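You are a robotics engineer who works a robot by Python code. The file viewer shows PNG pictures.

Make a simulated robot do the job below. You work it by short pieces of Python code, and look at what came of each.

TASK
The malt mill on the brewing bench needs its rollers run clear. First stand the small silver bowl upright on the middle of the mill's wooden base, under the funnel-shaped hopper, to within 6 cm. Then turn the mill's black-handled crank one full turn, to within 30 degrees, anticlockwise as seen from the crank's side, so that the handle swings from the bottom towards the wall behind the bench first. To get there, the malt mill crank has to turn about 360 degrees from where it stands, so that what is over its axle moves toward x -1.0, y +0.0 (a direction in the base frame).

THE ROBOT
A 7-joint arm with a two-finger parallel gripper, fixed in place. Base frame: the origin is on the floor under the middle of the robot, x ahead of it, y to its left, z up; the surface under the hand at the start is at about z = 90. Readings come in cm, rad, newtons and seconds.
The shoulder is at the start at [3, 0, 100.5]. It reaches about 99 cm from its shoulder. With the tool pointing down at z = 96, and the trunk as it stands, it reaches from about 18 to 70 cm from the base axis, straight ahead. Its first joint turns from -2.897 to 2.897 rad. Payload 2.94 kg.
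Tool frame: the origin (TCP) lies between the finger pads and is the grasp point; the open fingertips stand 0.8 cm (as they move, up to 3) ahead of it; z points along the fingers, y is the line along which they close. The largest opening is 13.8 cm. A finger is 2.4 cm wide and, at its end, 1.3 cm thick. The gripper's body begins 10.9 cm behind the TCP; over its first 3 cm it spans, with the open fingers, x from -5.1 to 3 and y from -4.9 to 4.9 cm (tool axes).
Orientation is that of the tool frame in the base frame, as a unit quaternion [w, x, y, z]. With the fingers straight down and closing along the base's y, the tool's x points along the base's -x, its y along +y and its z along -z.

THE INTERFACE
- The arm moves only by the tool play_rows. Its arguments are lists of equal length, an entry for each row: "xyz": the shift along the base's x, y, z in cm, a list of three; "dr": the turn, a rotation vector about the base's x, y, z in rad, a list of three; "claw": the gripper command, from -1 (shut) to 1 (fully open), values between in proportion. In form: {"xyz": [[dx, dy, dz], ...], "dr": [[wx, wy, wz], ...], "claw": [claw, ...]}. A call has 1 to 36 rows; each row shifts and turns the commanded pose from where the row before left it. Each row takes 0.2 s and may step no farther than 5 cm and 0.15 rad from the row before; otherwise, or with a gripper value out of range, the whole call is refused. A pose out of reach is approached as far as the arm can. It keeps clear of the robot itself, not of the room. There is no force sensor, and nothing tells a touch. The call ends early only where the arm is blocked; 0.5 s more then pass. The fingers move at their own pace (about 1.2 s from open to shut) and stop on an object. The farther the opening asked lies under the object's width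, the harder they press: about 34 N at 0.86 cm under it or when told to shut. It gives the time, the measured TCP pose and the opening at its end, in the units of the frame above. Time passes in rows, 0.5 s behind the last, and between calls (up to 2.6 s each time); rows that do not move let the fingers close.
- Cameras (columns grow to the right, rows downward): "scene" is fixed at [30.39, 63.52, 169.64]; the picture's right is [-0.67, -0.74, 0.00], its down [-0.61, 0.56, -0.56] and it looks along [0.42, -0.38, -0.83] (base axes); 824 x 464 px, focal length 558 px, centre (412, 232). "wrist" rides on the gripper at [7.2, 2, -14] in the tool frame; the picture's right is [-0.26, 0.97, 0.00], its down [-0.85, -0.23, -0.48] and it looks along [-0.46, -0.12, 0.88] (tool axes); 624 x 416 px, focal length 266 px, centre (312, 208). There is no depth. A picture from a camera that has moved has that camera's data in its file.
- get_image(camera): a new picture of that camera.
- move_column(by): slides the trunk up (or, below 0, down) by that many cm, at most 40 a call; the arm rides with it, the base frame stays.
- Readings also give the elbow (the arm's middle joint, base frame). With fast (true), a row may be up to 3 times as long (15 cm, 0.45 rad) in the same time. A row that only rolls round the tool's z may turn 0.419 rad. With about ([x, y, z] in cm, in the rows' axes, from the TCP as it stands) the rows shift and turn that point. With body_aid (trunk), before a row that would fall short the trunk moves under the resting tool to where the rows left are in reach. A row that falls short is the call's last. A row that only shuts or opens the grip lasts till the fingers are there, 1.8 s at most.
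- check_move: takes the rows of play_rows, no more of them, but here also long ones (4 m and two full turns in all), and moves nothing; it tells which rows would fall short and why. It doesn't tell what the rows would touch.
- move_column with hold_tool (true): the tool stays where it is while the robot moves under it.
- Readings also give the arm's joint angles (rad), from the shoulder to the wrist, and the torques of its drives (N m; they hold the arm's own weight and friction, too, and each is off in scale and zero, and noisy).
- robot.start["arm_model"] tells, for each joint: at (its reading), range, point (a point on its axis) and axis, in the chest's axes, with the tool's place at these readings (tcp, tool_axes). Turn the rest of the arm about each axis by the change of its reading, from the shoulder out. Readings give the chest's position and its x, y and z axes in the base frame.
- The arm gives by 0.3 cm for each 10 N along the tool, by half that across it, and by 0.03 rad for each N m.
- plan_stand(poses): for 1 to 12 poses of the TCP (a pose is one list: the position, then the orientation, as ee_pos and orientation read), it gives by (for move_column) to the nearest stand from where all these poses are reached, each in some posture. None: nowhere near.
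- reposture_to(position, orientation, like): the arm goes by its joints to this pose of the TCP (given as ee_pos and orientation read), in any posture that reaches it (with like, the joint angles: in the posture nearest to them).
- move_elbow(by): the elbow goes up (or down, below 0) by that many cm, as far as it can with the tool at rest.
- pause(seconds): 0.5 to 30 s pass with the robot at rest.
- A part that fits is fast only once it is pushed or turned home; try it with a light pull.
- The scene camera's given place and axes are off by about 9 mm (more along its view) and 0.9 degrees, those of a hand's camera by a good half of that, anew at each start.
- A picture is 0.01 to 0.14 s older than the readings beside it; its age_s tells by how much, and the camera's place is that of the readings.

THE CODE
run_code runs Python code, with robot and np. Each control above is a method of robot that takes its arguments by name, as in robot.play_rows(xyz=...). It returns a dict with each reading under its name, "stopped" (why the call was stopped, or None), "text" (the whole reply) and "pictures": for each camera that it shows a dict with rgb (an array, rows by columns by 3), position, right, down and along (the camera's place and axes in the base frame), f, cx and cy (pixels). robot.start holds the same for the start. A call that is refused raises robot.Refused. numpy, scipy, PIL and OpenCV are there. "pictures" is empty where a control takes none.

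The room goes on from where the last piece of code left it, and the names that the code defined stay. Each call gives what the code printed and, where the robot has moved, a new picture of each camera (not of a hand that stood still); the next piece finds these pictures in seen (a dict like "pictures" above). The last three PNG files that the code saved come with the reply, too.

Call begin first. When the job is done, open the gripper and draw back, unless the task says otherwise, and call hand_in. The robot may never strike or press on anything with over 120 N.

Request:
begin()

```text
The code runs in /workdir/runs/start0.
t: 0.0
ee_pos: [53.43, 7.01, 118.5]
orientation: [0.0, 0.001, 1.0, 0.001]
grip_width: 13.8
joint angles: [-0.15, 0.449, -0.026, 0.805, 0.012, 1.888, 0.131]
joint torques: [-0.28, -17.12, 0.11, -7.31, 0.24, 0.1, -0.1]
elbow: [21.32, 2.65, 131.62]
trunk travel left (down, up): [-22.5, 22.9]
chest position: [0.02, -0.01, 100.41]
chest axes: [[1.0, 0.0, 0.0], [0.0, 1.0, 0.0], [0.0, 0.0, 1.0]]
at 0 s; pictures: scene, wrist
```

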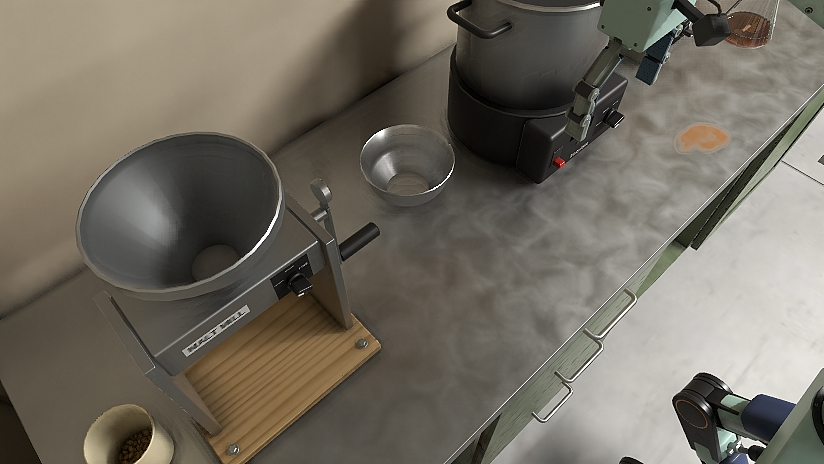

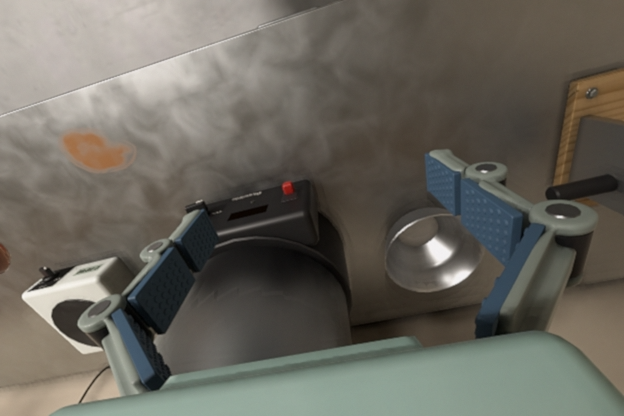

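```python
from PIL import Image
import cv2
s=robot.start
for k,v in s.items():
    if k!='pictures': print(k,v)
for c,p in s['pictures'].items():
    print(c,{k:(v if k!='rgb' else v.shape) for k,v in p.items()})
def save(p,name,box=None,sc=2):
    im=Image.fromarray(p['rgb'])
    if box: im=im.crop(box)
    im=im.resize((int(im.width*sc),int(im.height*sc)),Image.LANCZOS); im.save(name)
P0=s['pictures']
save(P0['scene'],'a.png',(40,110,480,464),3)
save(P0['scene'],'b.png',(260,100,480,330),5)
save(P0['wrist'],'c.png',None,2)
```

```text
stopped None
text t: 0.0
ee_pos: [53.43, 7.01, 118.5]
orientation: [0.0, 0.001, 1.0, 0.001]
grip_width: 13.8
joint angles: [-0.15, 0.449, -0.026, 0.805, 0.012, 1.888, 0.131]
joint torques: [-0.28, -17.12, 0.11, -7.31, 0.24, 0.1, -0.1]
elbow: [21.32, 2.65, 131.62]
trunk travel left (down, up): [-22.5, 22.9]
chest position: [0.02, -0.01, 100.41]
chest axes: [[1.0, 0.0, 0.0], [0.0, 1.0, 0.0], [0.0, 0.0, 1.0]]
t 0.0
ee_pos [53.43, 7.01, 118.5]
orientation [0.0, 0.001, 1.0, 0.001]
grip_width 13.8
joint angles [-0.15, 0.449, -0.026, 0.805, 0.012, 1.888, 0.131]
joint torques [-0.28, -17.12, 0.11, -7.31, 0.24, 0.1, -0.1]
elbow [21.32, 2.65, 131.62]
trunk travel left (down, up) [-22.5, 22.9]
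chest position [0.02, -0.01, 100.41]
chest axes [[1.0, 0.0, 0.0], [0.0, 1.0, 0.0], [0.0, 0.0, 1.0]]
arm_model {'at': [-0.14992, 0.44855, -0.02618, 0.80547, 0.01204, 1.88775, 0.13003], 'range': [[-2.86234, 2.86234], [-1.46608, 2.05949], [-2.56563, 2.56563], [0.03491, 2.56563], [-2.86234, 2.86234], [-2.00713, 2.00713], [-3.00197, 3.00197]], 'point': [[3.0, 0.0, -14.0], [3.0, 0.0, 0.0], [7.63, 0.7, 9.73], [21.5, 2.7, 30.96], [30.99, 3.99, 37.7], [53.41, 6.92, 45.11], [53.41, 6.92, 38.11]], 'axis': [[0.0, 0.0, -1.0], [-0.1494, 0.9888, 0.0], [0.4288, 0.0648, 0.9011], [-0.126, 0.992, -0.0113], [0.9422, 0.1233, 0.3116], [-0.1297, 0.9915, 0.0001], [0.0, 0.0001, -1.0]], 'slides': [False, False, False, False, False, False, False], 'tcp': [53.41, 6.92, 17.91], 'tool_axes': [[-1.0, 0.0, 0.0], [0.0, 1.0, 0.0001], [0.0, 0.0001, -1.0]]}
scene {'position': array([ 30.39,  63.52, 169.64]), 'right': array([-0.6728, -0.7398,  0.    ]), 'down': array([-0.6122,  0.5567, -0.5615]), 'along': array([ 0.4154, -0.3778, -0.8275]), 'f': 558.4, 'cx': 412.0, 'cy': 232.0, 'age_s': 0.046, 'rgb': (464, 824, 3)}
wrist {'position': array([ 46.24,   8.81, 132.37]), 'right': array([0.2623, 0.965 , 0.0011]), 'down': array([ 0.8495, -0.2315,  0.4742]), 'along': array([ 0.4578, -0.1234, -0.8804]), 'f': 266.5, 'cx': 312.0, 'cy': 208.0, 'age_s': 0.024, 'rgb': (416, 624, 3)}
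at 0 s; pictures: a.png, b.png, c.png
```

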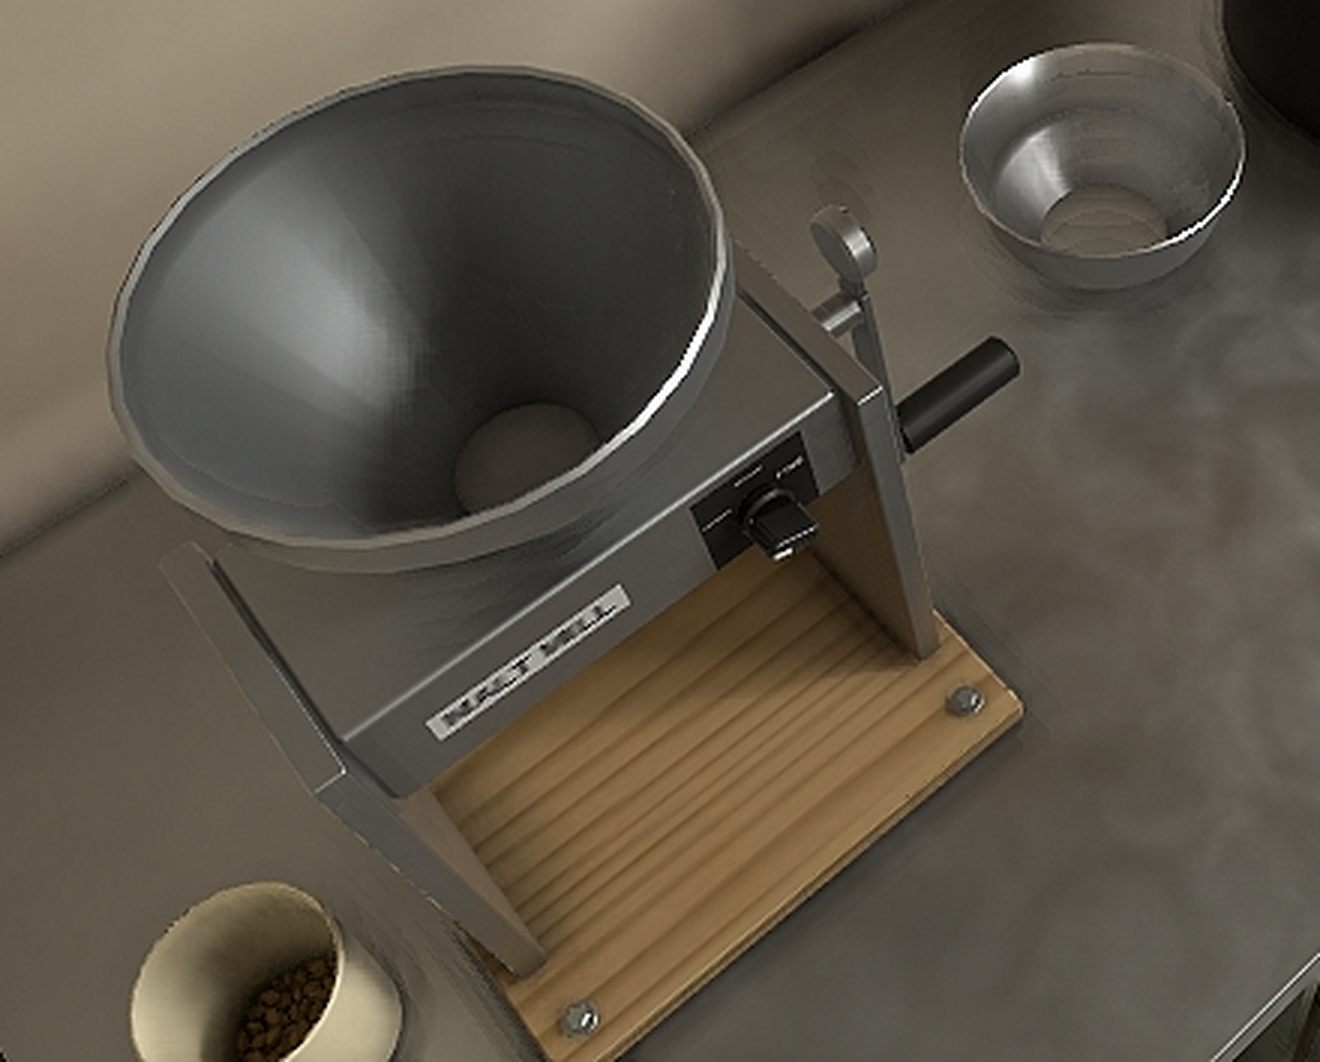

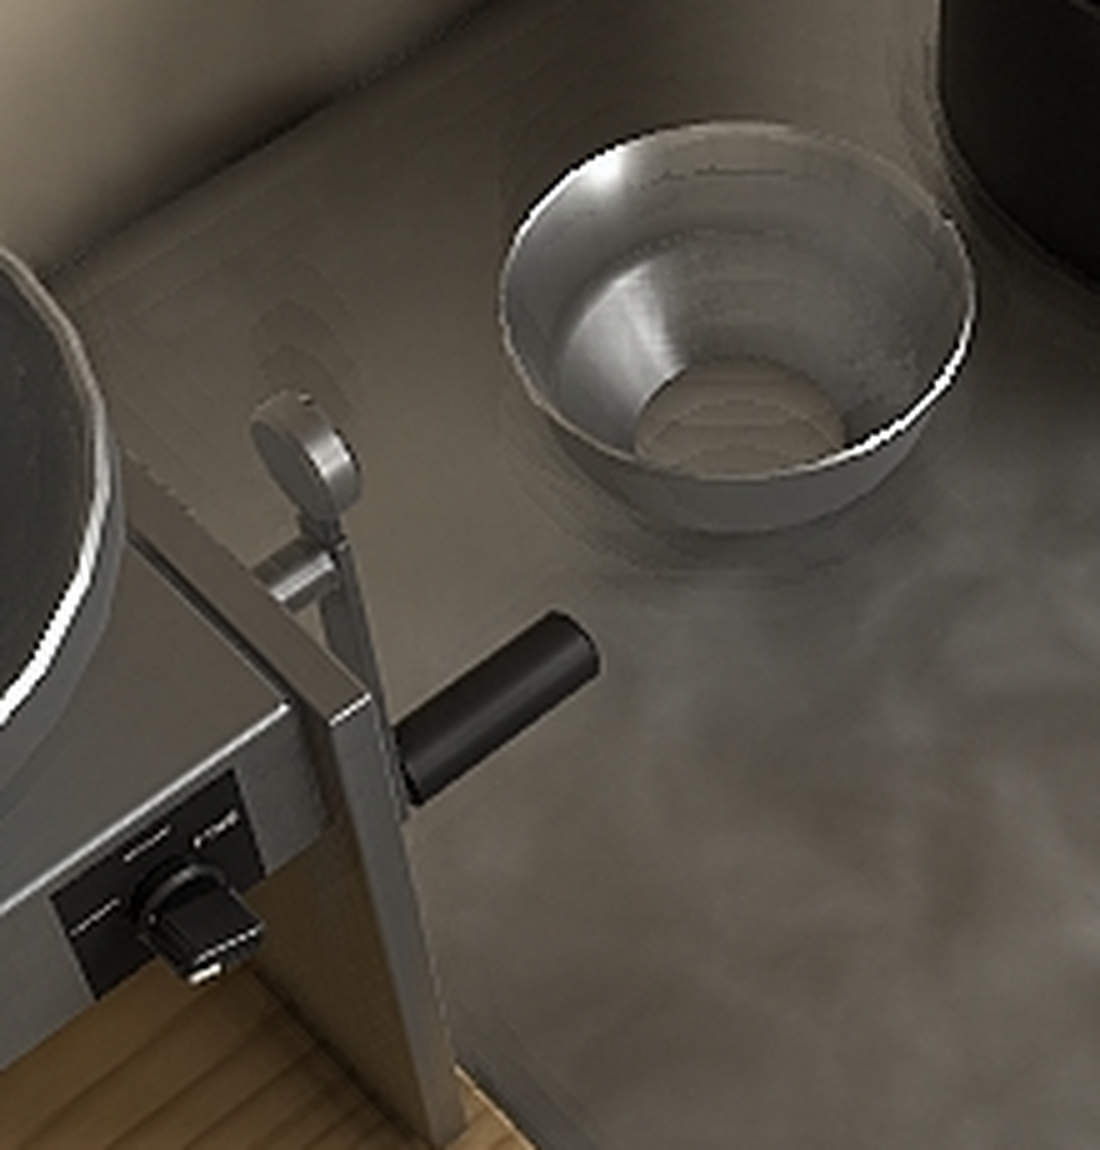

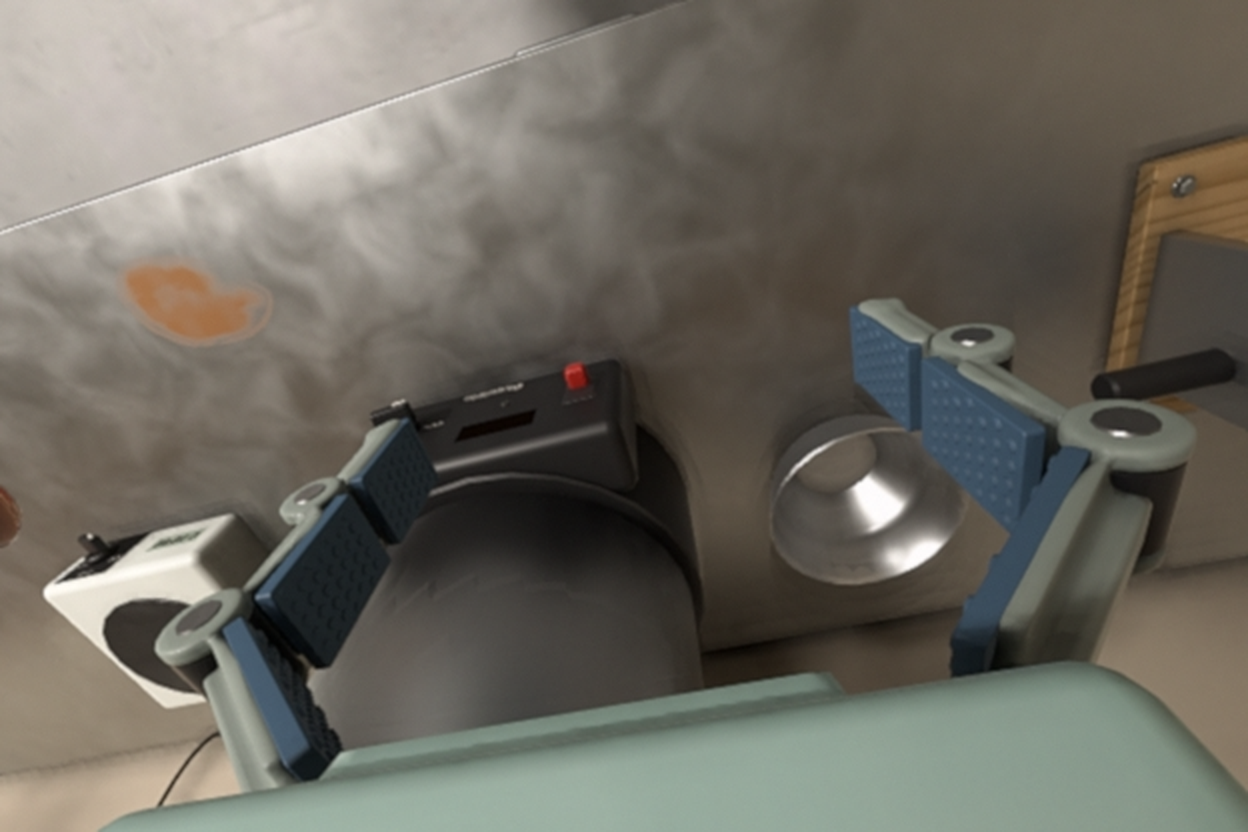

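```python
from scipy.spatial.transform import Rotation as R
from scipy.optimize import least_squares
np.set_printoptions(precision=2,suppress=True)
def ray(p,u,v):
    d=np.array(p['along'])+np.array(p['right'])*(u-p['cx'])/p['f']+np.array(p['down'])*(v-p['cy'])/p['f']
    return np.array(p['position'],float),d/np.linalg.norm(d)
def onz(p,u,v,z):
    o,d=ray(p,u,v); return o+d*(z-o[2])/d[2]
def onp(p,u,v,ax,val):
    o,d=ray(p,u,v); return o+d*(val-o[ax])/d[ax]
def proj(p,X):
    X=np.asarray(X,float)-p['position']; z=X@p['along']
    return np.stack([p['cx']+p['f']*(X@p['right'])/z,p['cy']+p['f']*(X@p['down'])/z],-1)
def tri(*obs):
    A=np.zeros((3,3));b=np.zeros(3);rs=[]
    for p,u,v in obs:
        o,d=ray(p,u,v);M=np.eye(3)-np.outer(d,d);A+=M;b+=M@o;rs.append((o,M))
    X=np.linalg.solve(A,b)
    return X,[round(float(np.linalg.norm(M@(X-o))),2) for o,M in rs]
S=P0['scene'];W=P0['wrist']
a=lambda u,v:(40+u/3,110+v/3)
b=lambda u,v:(260+u/5,100+v/5)
print('bolt',tri((S,*a(965,700)),(W,1184/2,186/2)))
print('handle end',tri((S,*b(578,640)),(W,1104/2,386/2)))
print('red',tri((S,559,161),(W,575/2,375/2)))
print('bowl bottom',tri((S,*b(740,440)),(W,835/2,458/2)))
print('bowl rim c',tri((S,*b(737,300)),(W,868/2,505/2)))
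print('stain',tri((S,702,137),(W,98,151)))
for n,uv in dict(boltR=a(965,700),boltL=a(580,1018),corner=a(1022,700),postR=a(925,660),postL=a(525,975),postR2=a(938,645)).items(): print(n,onz(S,*uv,92))
for uv in [(450,460),(600,310),(820,90),(0,318),(300,135),(440,55)]: print(uv,onz(S,*uv,90))
```

```text
bolt (array([60.19, 46.73, 90.83]), [0.1, 0.1])
handle end (array([ 69.16,  35.55, 100.49]), [0.15, 0.15])
red (array([60.89,  1.16, 96.3 ]), [0.15, 0.15])
bowl bottom (array([78.19, 21.01, 89.62]), [0.05, 0.05])
bowl rim c (array([78.1 , 21.09, 97.22]), [0.2, 0.2])
stain (array([ 48.42, -24.97,  93.68]), [0.49, 0.49])
boltR [59.64 46.98 92.  ]
boltL [59.51 69.13 92.  ]
corner [57.75 44.9  92.  ]
postR [62.64 47.11 92.  ]
postL [62.77 69.96 92.  ]
postR2 [62.84 46.11 92.  ]
(450, 460) [39.41 48.38 90.  ]
(600, 310) [39.48 15.25 90.  ]
(820, 90) [ 39.64 -59.76  90.  ]
(0, 318) [101.63  85.63  90.  ]
(300, 135) [102.04  27.94  90.  ]
(440, 55) [100.98  -8.99  90.  ]
at 0 s; pictures: none, as the robot has not moved
```

```python
for n,uv in dict(topR=a(880,390),topR2=a(860,402),topL=a(320,793),topL2=a(345,770),hT=a(832,395),hB=a(855,470),hBL=a(405,797),hTL=a(345,740),knob=a(765,512)).items(): print(n,onp(S,*uv,0,62.9))
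print('postL back top',onz(S,*a(160,565),115.5))
for n,uv in dict(axle=b(335,565),cw=b(305,455),hroot=b(405,765),hend=b(578,640)).items(): print(n,onp(S,*uv,0,69.2))
def fitcirc(obs,c0,r0):
    def res(q):
        out=[]
        for p,u,v in obs:
            X=onz(p,u,v,q[2]); out.append(np.hypot(X[0]-q[0],X[1]-q[1])-q[3])
        return out
    r=least_squares(res,[*c0,r0]); return r.x,np.round(r.fun,2)
obs=[(S,*b(u,v)) for u,v in [(502,300),(550,190),(640,135),(740,122),(860,152),(950,220),(975,295),(940,390),(850,455),(740,478),(620,458),(540,400)]]
obs+=[(W,u/2,v/2) for u,v in [(771,515),(790,470),(840,435),(880,428),(966,505),(940,555),(860,584),(800,567)]]
print(fitcirc(obs,(78,21,97),7))
hop=[a(u,v) for u,v in [(108,360),(160,220),(300,105),(470,65),(620,100),(720,215),(690,365),(560,490),(350,545),(170,485)]]
for z in (124,127,130,133):
    pts=np.array([onz(S,*uv,z) for uv in hop]); A=np.c_[2*pts[:,:2],np.ones(len(pts))]; q=np.linalg.lstsq(A,(pts[:,:2]**2).sum(1),rcond=None)[0]; print(z,q[:2],np.sqrt(q[2]+q[0]**2+q[1]**2))
st=dict(robot.start)
def q2R(q): return R.from_quat([q[1],q[2],q[3],q[0]])
def R2q(r): x,y,z,w=r.as_quat(); return [float(w),float(x),float(y),float(z)]
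cmd={'p':np.array(st['ee_pos'],float),'R':q2R(st['orientation']),'claw':1.0}
def mkR(z,y):
    z=np.array(z,float);z/=np.linalg.norm(z);y=np.array(y,float);y-=z*(y@z);y/=np.linalg.norm(y)
    return R.from_matrix(np.c_[np.cross(y,z),y,z])
def rows_to(p,Rt=None,step=2.5,rstep=0.1,p0=None,R0=None):
    p0=cmd['p'] if p0 is None else p0; R0=cmd['R'] if R0 is None else R0
    Rt=R0 if Rt is None else Rt
    d=np.array(p,float)-p0; w=(Rt*R0.inv()).as_rotvec()
    n=int(max(1,np.ceil(np.linalg.norm(d)/step),np.ceil(np.linalg.norm(w)/rstep)))
    return [list(map(float,d/n))]*n,[list(map(float,w/n))]*n
def show(r):
    print('t',r['t'],'pos',r['ee_pos'],'q',r['orientation'],'grip',r['grip_width'],'stopped',r['stopped']);print('  J',r['joint angles'],'T',r['joint torques'],'elbow',r['elbow'],'chest',r['chest position'])
def sync(r):
    cmd['p']=np.array(r['ee_pos'],float);cmd['R']=q2R(r['orientation'])
def play(xyz,dr,claw=None,verbose=True,**kw):
    global st
    if claw is not None: cmd['claw']=claw
    for i in range(0,len(xyz),36):
        x=xyz[i:i+36];d=dr[i:i+36]
        st=robot.play_rows(xyz=x,dr=d,claw=[cmd['claw']]*len(x),**kw)
        for xx,dd in zip(x,d):
            cmd['p']=cmd['p']+np.array(xx);cmd['R']=R.from_rotvec(dd)*cmd['R']
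        if st['stopped']:
            print(st['text']);sync(st);break
    if verbose: show(st)
    return st
def go(p,Rt=None,claw=None,step=2.5,rstep=0.1,**kw):
    return play(*rows_to(p,Rt,step,rstep),claw=claw,**kw)
def chk(*poses):
    X=[];D=[];p0=cmd['p'];R0=cmd['R']
    for p,Rt in poses:
        x,d=rows_to(p,Rt,15,0.4,p0,R0);X+=x;D+=d;p0=np.array(p,float);R0=Rt or R0
    r=robot.check_move(xyz=X,dr=D,claw=[cmd['claw']]*len(X));print(r['text'])
Rdown=mkR([0,0,-1],[0,1,0])
chk(([50,28,120],Rdown),([45,55,115],Rdown))
```

```text
topR [ 62.9   46.3  115.47]
topR2 [ 62.9   47.25 115.6 ]
topL [ 62.9   70.01 115.15]
topL2 [ 62.9   68.98 115.42]
hT [ 62.9   48.31 117.18]
hB [ 62.9   48.15 111.5 ]
hBL [ 62.9   68.27 111.5 ]
hTL [ 62.9   68.33 116.99]
knob [ 62.9   52.26 113.  ]
postL back top [ 74.38  70.21 115.5 ]
axle [ 69.2   43.05 111.39]
cw [ 69.2   43.22 116.1 ]
hroot [ 69.2   42.18 100.73]
hend [ 69.2   35.6  100.71]
(array([78.29, 21.01, 97.64,  8.08]), array([-0.04,  0.09,  0.19,  0.05, -0.14,  0.06,  0.05, -0.05, -0.1 ,
       -0.08,  0.04, -0.01, -0.03,  0.21,  0.23, -0.04, -0.35,  0.37,
       -0.01, -0.44]))
124 [71.79 57.83] 10.161966359587982
127 [69.07 58.21] 9.49400187495233
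130 [66.35 58.58] 8.826037390316944
133 [63.63 58.96] 8.158072905681639
would fall short: row 2, 3, 4 (row 2: joint 6 at its end (1 is at the shoulder); short by 3.6 cm and 0.017 rad; no clear posture reaches the last pose from here; with body_aid the robot looks for a place from which the rows are in reach)
at 0 s; pictures: scene, wrist
```

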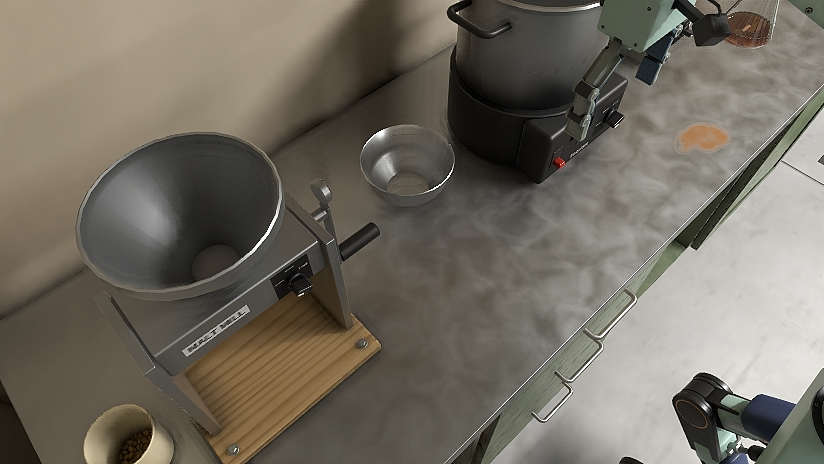

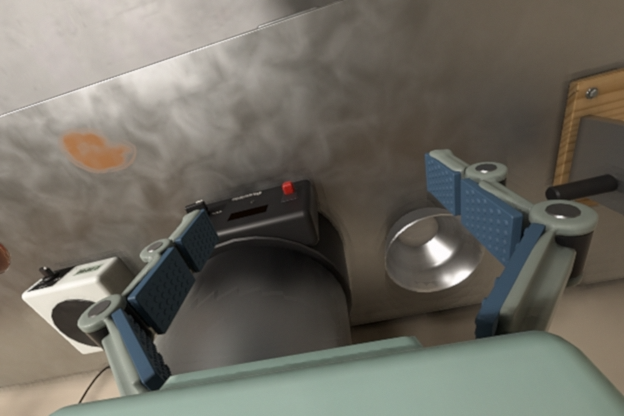

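```python
def HR(h,t,roll=0):
    # heading h, tilt t from straight down, roll about tool z (deg)
    return R.from_euler('z',h,degrees=True)*R.from_euler('y',-t,degrees=True)*Rdown*R.from_euler('z',roll,degrees=True)
print(HR(20,30).as_matrix())
chk(([57,22,113],HR(15,25)))
go([57,22,113],HR(15,25))
V={}
V['w1']=robot.get_image(camera='wrist')['pictures']['wrist']
save(V['w1'],'a.png',None,2)
```

```text
[[-0.81 -0.34  0.47]
 [-0.3   0.94  0.17]
 [-0.5   0.   -0.87]]
every row is in reach
t 1.9 pos [56.81, 21.96, 112.93] q [0.213, -0.126, 0.969, 0.027] grip 13.8 stopped None
  J [-0.365, 0.241, 0.072, 1.344, -0.101, 1.133, 0.195] T [-0.04, -15.45, 0.36, -8.72, 0.27, -0.7, -0.16] elbow [14.14, 4.65, 134.52] chest [0.02, -0.02, 100.41]
at 2 s; pictures: scene, wrist, a.png
```

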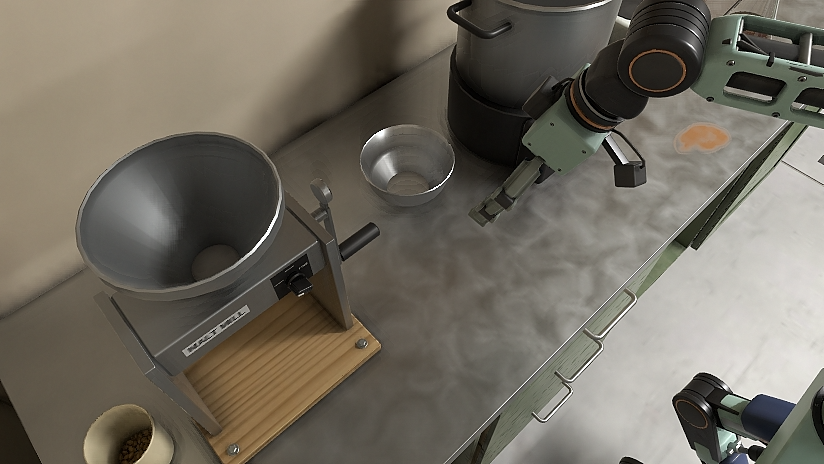

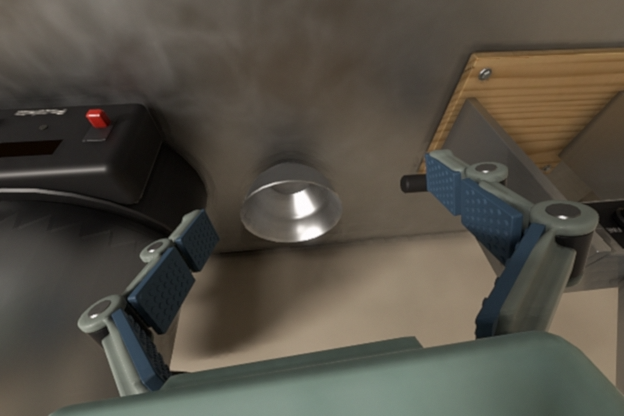

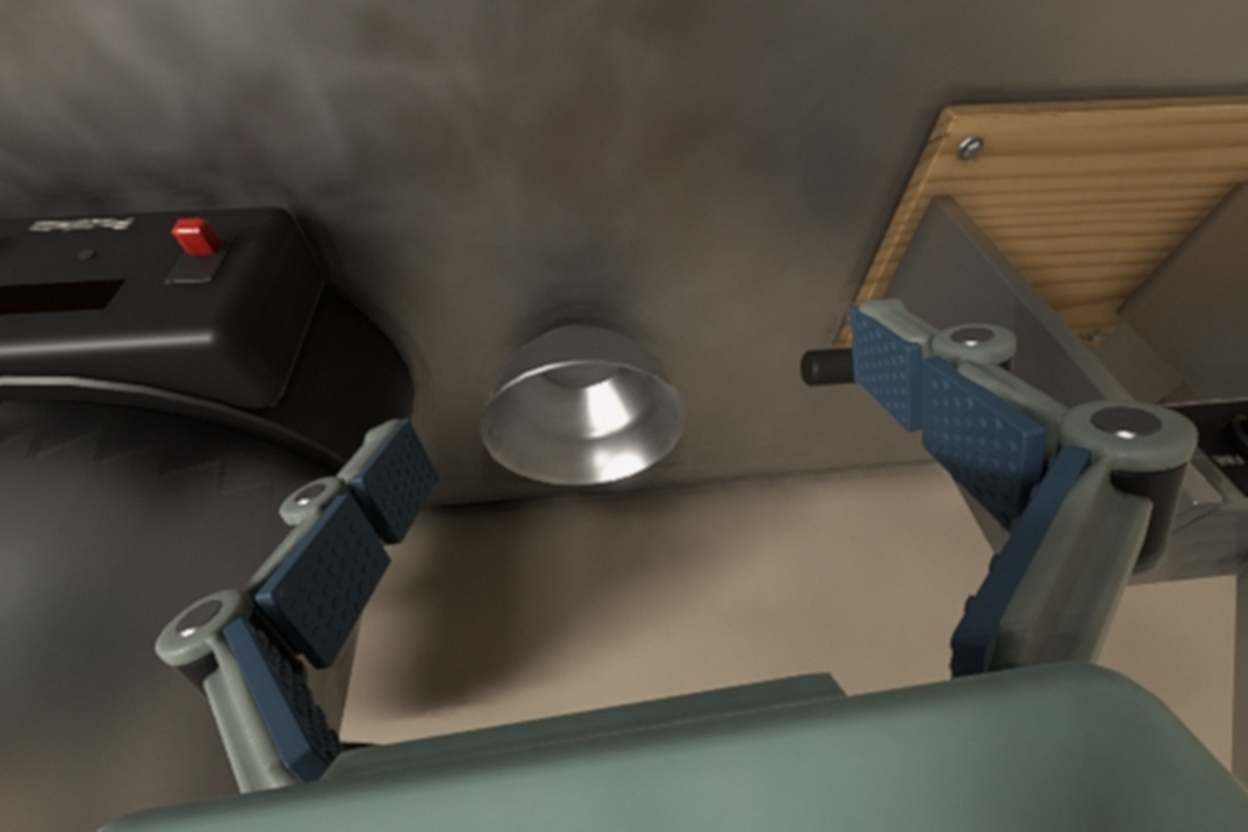

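```python
def snap(n,cam='wrist'):
    V[n]=robot.get_image(camera=cam)['pictures'][cam];return V[n]
def grip(c,n=1):
    return play([[0,0,0]]*n,[[0,0,0]]*n,claw=c)
grip(-1)
chk(([52,35,106],HR(20,55)),([52,52,103],HR(20,65)))
go([52,35,106],HR(20,55)); snap('w2'); snap('s2','scene')
go([52,52,103],HR(20,65)); snap('w3'); snap('s3','scene')
def saveup(p,name,box=None,sc=2):
    im=Image.fromarray(p['rgb'])
    if box: im=im.crop(box)
    im=im.resize((int(im.width*sc),int(im.height*sc)),Image.BICUBIC); im.save(name)
save(V['w2'],'a.png');save(V['w3'],'b.png');save(V['s3'],'c.png',(250,180,650,464),3)
```

```text
t 3.2 pos [56.84, 21.99, 112.95] q [0.214, -0.13, 0.968, 0.027] grip 0.0 stopped None
  J [-0.361, 0.239, 0.073, 1.346, -0.096, 1.131, 0.185] T [-0.63, -15.66, 0.28, -8.82, 0.16, -0.63, -0.1] elbow [14.06, 4.14, 134.49] chest [0.02, -0.01, 100.41]
every row is in reach
t 5.1 pos [52.2, 34.83, 105.98] q [0.458, -0.155, 0.872, 0.077] grip 0.0 stopped None
  J [-0.742, 0.106, 0.035, 1.984, -1.218, 0.379, 1.443] T [0.12, -13.58, 0.13, -8.52, -0.2, -0.21, -0.15] elbow [8.15, 4.74, 135.97] chest [0.01, -0.02, 100.41]
t 7.0 pos [51.89, 52.06, 102.95] q [0.529, -0.146, 0.831, 0.09] grip 0.0 stopped None
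  J [-0.977, 0.48, 0.082, 1.676, -1.646, 0.651, 1.965] T [0.14, -19.45, -0.25, -8.51, -0.68, 0.62, -0.06] elbow [13.6, 16.54, 130.7] chest [0.03, -0.0, 100.41]
at 7 s; pictures: scene, wrist, a.png, b.png, c.png
```

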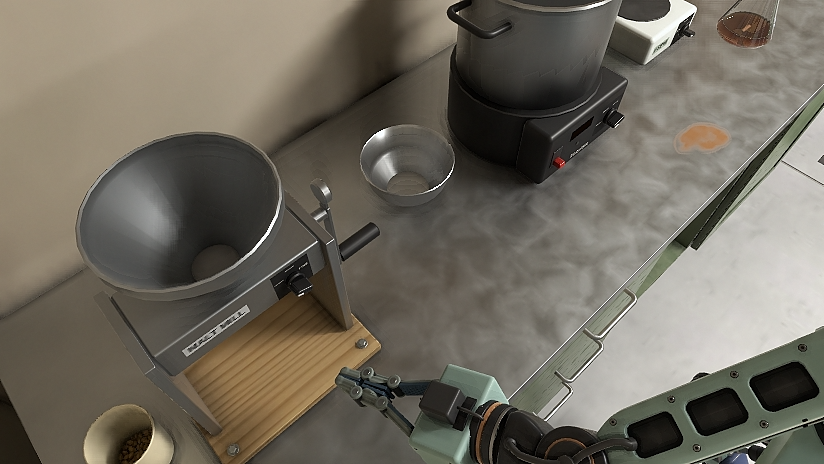

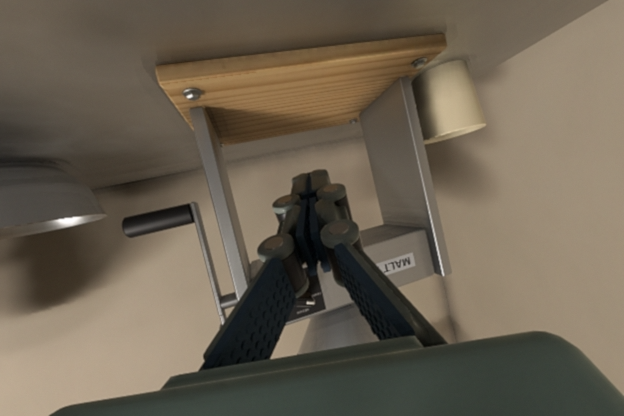

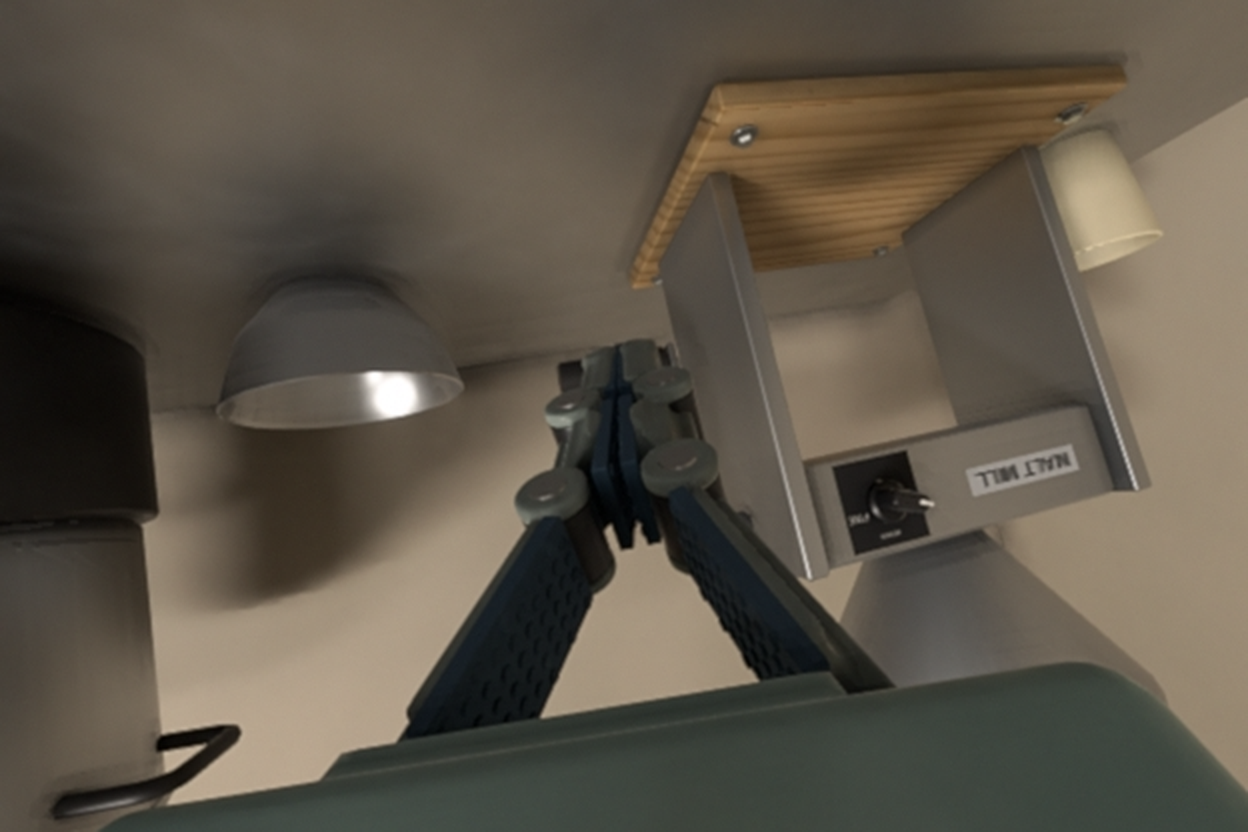

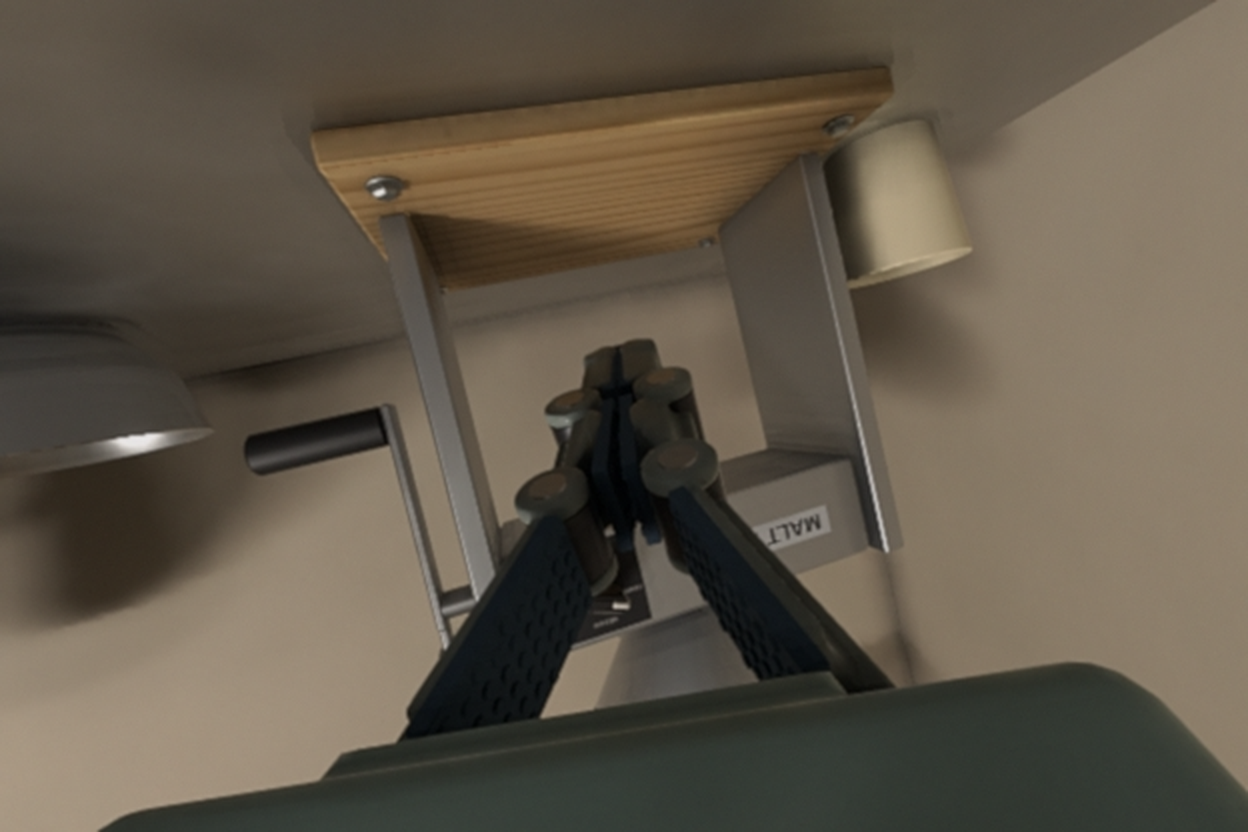

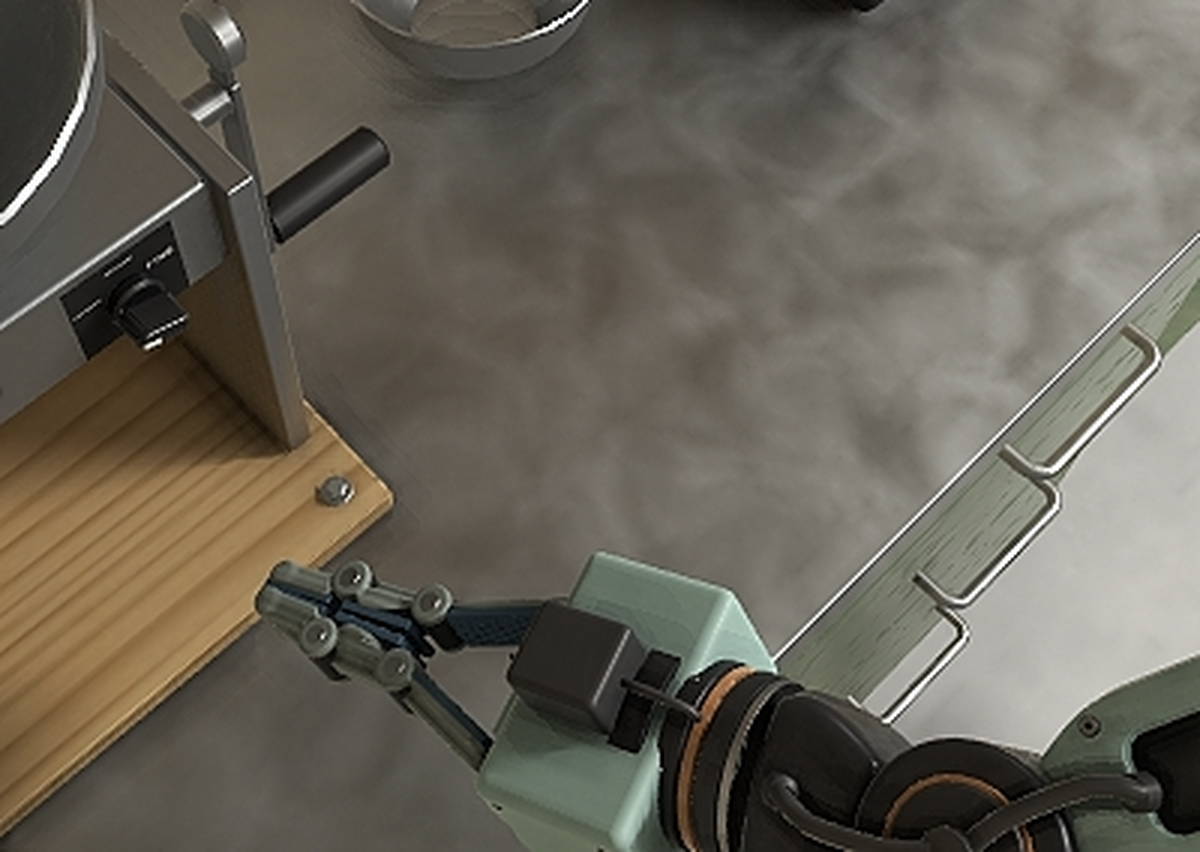

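```python
w1,w2,w3=V['w1'],V['w2'],V['w3']
h=lambda p,u,v:(p,u/2,v/2)
print('boltFR',tri(h(W,1184,186),h(w1,970,148),h(w2,743,136),h(w3,385,188)),tri((S,*a(965,700)),h(w1,970,148),h(w2,743,136),h(w3,385,188)))
print('boltFL',tri(h(w2,1070,114),h(w3,839,126),(S,*a(580,1018))))
print('boltBL',tri(h(w1,1094,337),h(w2,881,252),h(w3,706,243)))
print('cornerFR top',tri(h(w2,722,105),h(w3,318,166),(S,*a(1020,700))))
print('cornerFR bot',tri(h(w2,716,85),h(w3,313,133),h(w1,946,105)))
print('postL front in bottom',tri(h(w2,1022,148),h(w3,801,156),(S,*a(545,960))))
print('postL back in bottom',tri(h(w1,1118,312),h(w2,902,234),h(w3,719,229)))
print('housing front bottom L',tri(h(w2,1087,406),h(w3,850,459),(S,*a(405,797))))
print('housing back bottom L', onp(w3,766/2,448/2,1,69))
print('postL top',tri(h(w2,1138,490),h(w3,888,551),(S,*a(345,770))))
print('knob tip',tri(h(w2,928,503),h(w3,621,605),(S,*a(783,552))))
print('handle end',tri(h(W,1104,386),h(w1,811,368),h(w3,254,455),(S,*b(578,640))))
print('handle root',tri(h(W,1228,366),h(w3,383,427),(S,*b(405,765))))
print('axle',tri(h(w3,442,605),(S,*b(330,567))))
obs2=obs+[h(w1,u,v) for u,v in [(481,425),(500,385),(580,361),(660,380),(684,412),(660,458),(580,485),(510,470)]]+[h(w2,u,v) for u,v in [(216,411),(260,387),(340,373),(420,371),(464,385),(420,412),(300,429)]]
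def fitcirc2(obs,q0):
    th=np.linspace(0,2*np.pi,1440)
    def res(q):
        C=np.c_[q[0]+q[3]*np.cos(th),q[1]+q[3]*np.sin(th),np.full_like(th,q[2])]
        return [np.min(np.linalg.norm(proj(p,C)-[u,v],axis=1)) for p,u,v in obs]
    r=least_squares(res,q0,diff_step=1e-3);return r.x,np.round(r.fun,1)
print(fitcirc2(obs2,[78.3,21,97.6,8]))
print(fitcirc2([o for o in obs2 if o[0] is not S],[78.3,21,97.6,8]))
def prof(p,u,v,c):
    o,d=ray(p,u,v); t=((np.array(c)-o[:2])@d[:2])/(d[:2]@d[:2]); X=o+t*d; return np.array([np.linalg.norm(X[:2]-c),X[2]])
for uv in [(216,411),(224,380),(232,343),(255,315),(280,288),(464,385),(448,355),(425,322),(385,287)]: print(uv,prof(w2,uv[0]/2,uv[1]/2,[78.3,21]))
for uv in [(213,432),(198,405),(178,372),(125,335)]: print(uv,prof(w3,uv[0]/2,uv[1]/2,[78.3,21]))
# finger tip in tool frame
Rt=q2R(st['orientation']);pt=np.array(st['ee_pos'])
for n,o1,o2 in [('tip',(V['s3'],250+272/3,180+587/3),h(w3,620,345))]:
    X,e=tri(o1,o2);print(n,Rt.inv().apply(X-pt),e)
save(w2,'a.png',(90,120,250,230),7)
```

```text
boltFR (array([60.1 , 46.01, 91.71]), [0.1, 0.17, 0.04, 0.17]) (array([60.22, 46.3 , 91.47]), [0.63, 0.25, 0.22, 0.34])
boltFL (array([60.37, 68.74, 91.45]), [0.33, 0.43, 0.76])
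boltBL (array([78.02, 67.93, 91.89]), [0.14, 0.1, 0.05])
cornerFR top (array([58.22, 44.41, 91.35]), [0.2, 0.26, 0.42])
cornerFR bot (array([58.31, 44.2 , 90.17]), [0.05, 0.15, 0.19])
postL front in bottom (array([63.55, 68.53, 91.47]), [0.29, 0.44, 0.72])
postL back in bottom (array([75.08, 67.91, 91.74]), [0.04, 0.03, 0.02])
housing front bottom L (array([ 64.55,  68.04, 109.3 ]), [0.19, 0.38, 0.56])
housing back bottom L [ 77.7   69.   109.72]
postL top (array([ 63.61,  68.58, 114.97]), [0.2, 0.41, 0.6])
knob tip (array([ 61.64,  52.12, 112.19]), [0.17, 0.35, 0.5])
handle end (array([ 69.04,  35.42, 100.83]), [0.25, 0.13, 0.18, 0.25])
handle root (array([ 68.97,  42.18, 101.14]), [0.12, 0.2, 0.12])
axle (array([ 68.96,  42.98, 111.76]), [0.33, 0.33])
(array([78.14, 20.93, 97.86,  8.  ]), array([1.1, 1. , 0.8, 0.1, 1.3, 0.4, 0.3, 0.3, 0.1, 0.6, 1.6, 1.5, 0.1,
       1.5, 1.7, 0.3, 1.9, 1.6, 0.2, 2.3, 0.1, 2.4, 0.2, 1.8, 2. , 1.2,
       0.3, 0.4, 1.2, 1.3, 1.2, 0.9, 0.2, 1.2, 1.3]))
(array([77.87, 20.85, 98.03,  7.9 ]), array([0.2, 1.4, 1.4, 0. , 1.3, 2.3, 0.5, 1.7, 0.2, 2.2, 0.1, 1.4, 1.3,
       0.7, 0.5, 0.4, 2. , 0.4, 0.1, 0.3, 1.5, 0.8, 0.6]))
(216, 411) [ 8.01 97.89]
(224, 380) [ 7.4  95.82]
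(232, 343) [ 6.74 93.24]
(255, 315) [ 5.25 91.16]
(280, 288) [ 3.56 89.05]
(464, 385) [ 7.94 97.9 ]
(448, 355) [ 7.16 95.31]
(425, 322) [ 5.89 92.38]
(385, 287) [ 3.43 89.15]
(213, 432) [ 7.82 98.19]
(198, 405) [ 7.4  96.05]
(178, 372) [ 6.79 93.47]
(125, 335) [ 4.54 90.42]
tip [0.76 0.16 3.96] [0.27, 0.27]
at 7 s; pictures: a.png
```

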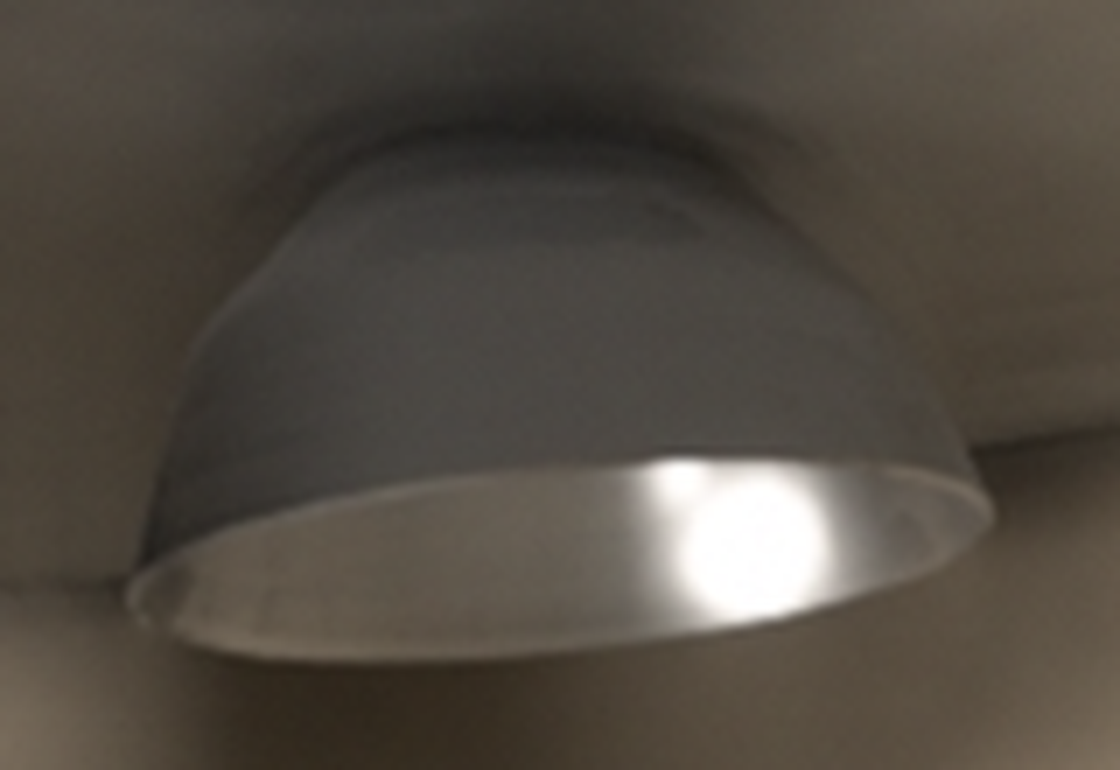

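```python
def intool(p,u,v,x,stt):
    Rt=q2R(stt['orientation']);pt=np.array(stt['ee_pos']);o,d=ray(p,u,v)
    o=Rt.inv().apply(o-pt);d=Rt.inv().apply(d);return o+d*(x-o[0])/d[0]
for n,uv,x in [('tip',(618,346),1.2),('tipL',(585,355),1.2),('tipR',(655,341),1.2),('padgap',(618,392),1.2),('kn1',(660,380),1.5),('kn1',(567,402),1.5),('kn2',(678,460),1.5),('kn2',(548,487),1.5),('midpad end',(620,462),1.2)]:
    print(n,intool(w3,uv[0]/2,uv[1]/2,x,st))
def bowlgrasp(c,zrim,al,phi=55,depth=2.3,sl=15.5,rr=7.8,tip=3.0):
    al_=np.radians(al);ph=np.radians(phi);s_=np.radians(sl)
    er=np.array([np.cos(al_),np.sin(al_),0]);t=np.array([np.sin(al_),-np.cos(al_),0]);ez=np.array([0,0,1.])
    s=-np.sin(s_)*er-np.cos(s_)*ez;n=np.cos(s_)*er-np.sin(s_)*ez
    z=np.cos(ph)*s+np.sin(ph)*t
    rim=np.array([c[0],c[1],zrim])+rr*er
    tipc=rim+depth*s+1.9*t-0.15*n
    return tipc-tip*z,mkR(z,n),s,n,z
pg,Rg,sg,ng,zg=bowlgrasp((78.0,20.9),97.9,120)
pp,Rp,sp,npl,zp=bowlgrasp((69.2,57.2),99.5,130)
print(pg,zg,pp,zp)
print(robot.plan_stand(poses=[[*map(float,pg),*R2q(Rg)],[*map(float,pp),*R2q(Rp)]])['text'])
chk(([52,30,108],Rg),(pg-7*sg,Rg),(pg,Rg),(pg+[0,0,3],Rg),([46,26,101],Rg),([42,62,101],Rp),(pp+[0,0,1.5],Rp),(pp,Rp))
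```

```text
tip [ 1.2  -0.04  2.55]
tipL [ 1.2  -1.17  2.49]
tipR [1.2  1.19 2.16]
padgap [ 1.2  -0.01 -0.92]
kn1 [ 1.5   1.2  -1.46]
kn1 [ 1.5  -1.31 -1.41]
kn2 [ 1.5   1.32 -5.24]
kn2 [ 1.5  -1.35 -5.16]
midpad end [ 1.2   0.07 -4.38]
[73.77 27.12 97.38] [ 0.79  0.28 -0.55] [63.95 62.59 98.98] [ 0.73  0.41 -0.55]
by: 10.0
every row is in reach
at 7 s; pictures: scene, wrist
```

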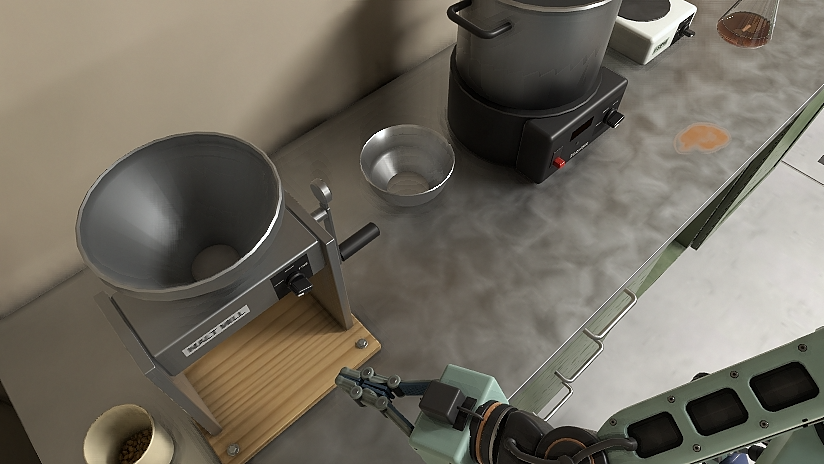

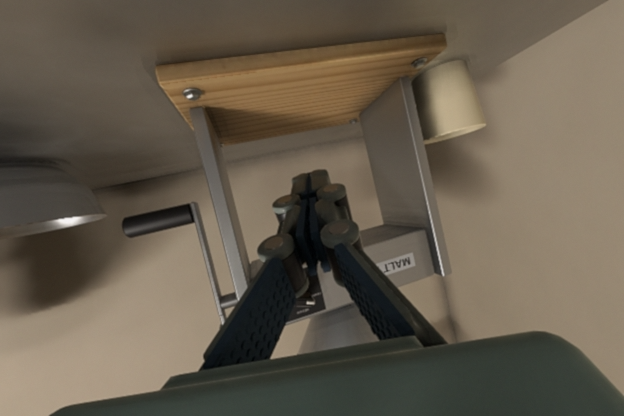

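```python
def cl(w): return float(-1+2*w/13.8)
pg,Rg,sg,ng,zg=bowlgrasp((78.0,20.9),97.9,120,tip=2.5)
go([52,26,108],Rg,claw=cl(4.5))
go(pg-6*sg,Rg,step=2)
snap('w4');snap('s4','scene')
save(V['w4'],'a.png');save(V['s4'],'b.png',(300,80,560,280),4)
```

```text
t 9.9 pos [52.08, 26.1, 107.75] q [0.474, -0.289, 0.832, 0.003] grip 4.42 stopped None
  J [-0.677, -0.068, -0.086, 2.142, -1.159, 0.23, 0.956] T [0.26, -9.9, 0.69, -9.43, -0.11, -0.4, -0.17] elbow [3.89, 0.62, 136.44] chest [0.02, -0.01, 100.41]
t 12.7 pos [73.44, 28.59, 102.77] q [0.474, -0.288, 0.832, 0.004] grip 4.42 stopped None
  J [-0.258, 0.517, 0.206, 1.524, -0.862, 0.18, 0.497] T [-0.78, -20.2, 1.35, -9.09, -0.01, -1.03, -0.05] elbow [22.92, 6.0, 130.06] chest [0.0, -0.01, 100.41]
at 13 s; pictures: scene, wrist, a.png, b.png
```

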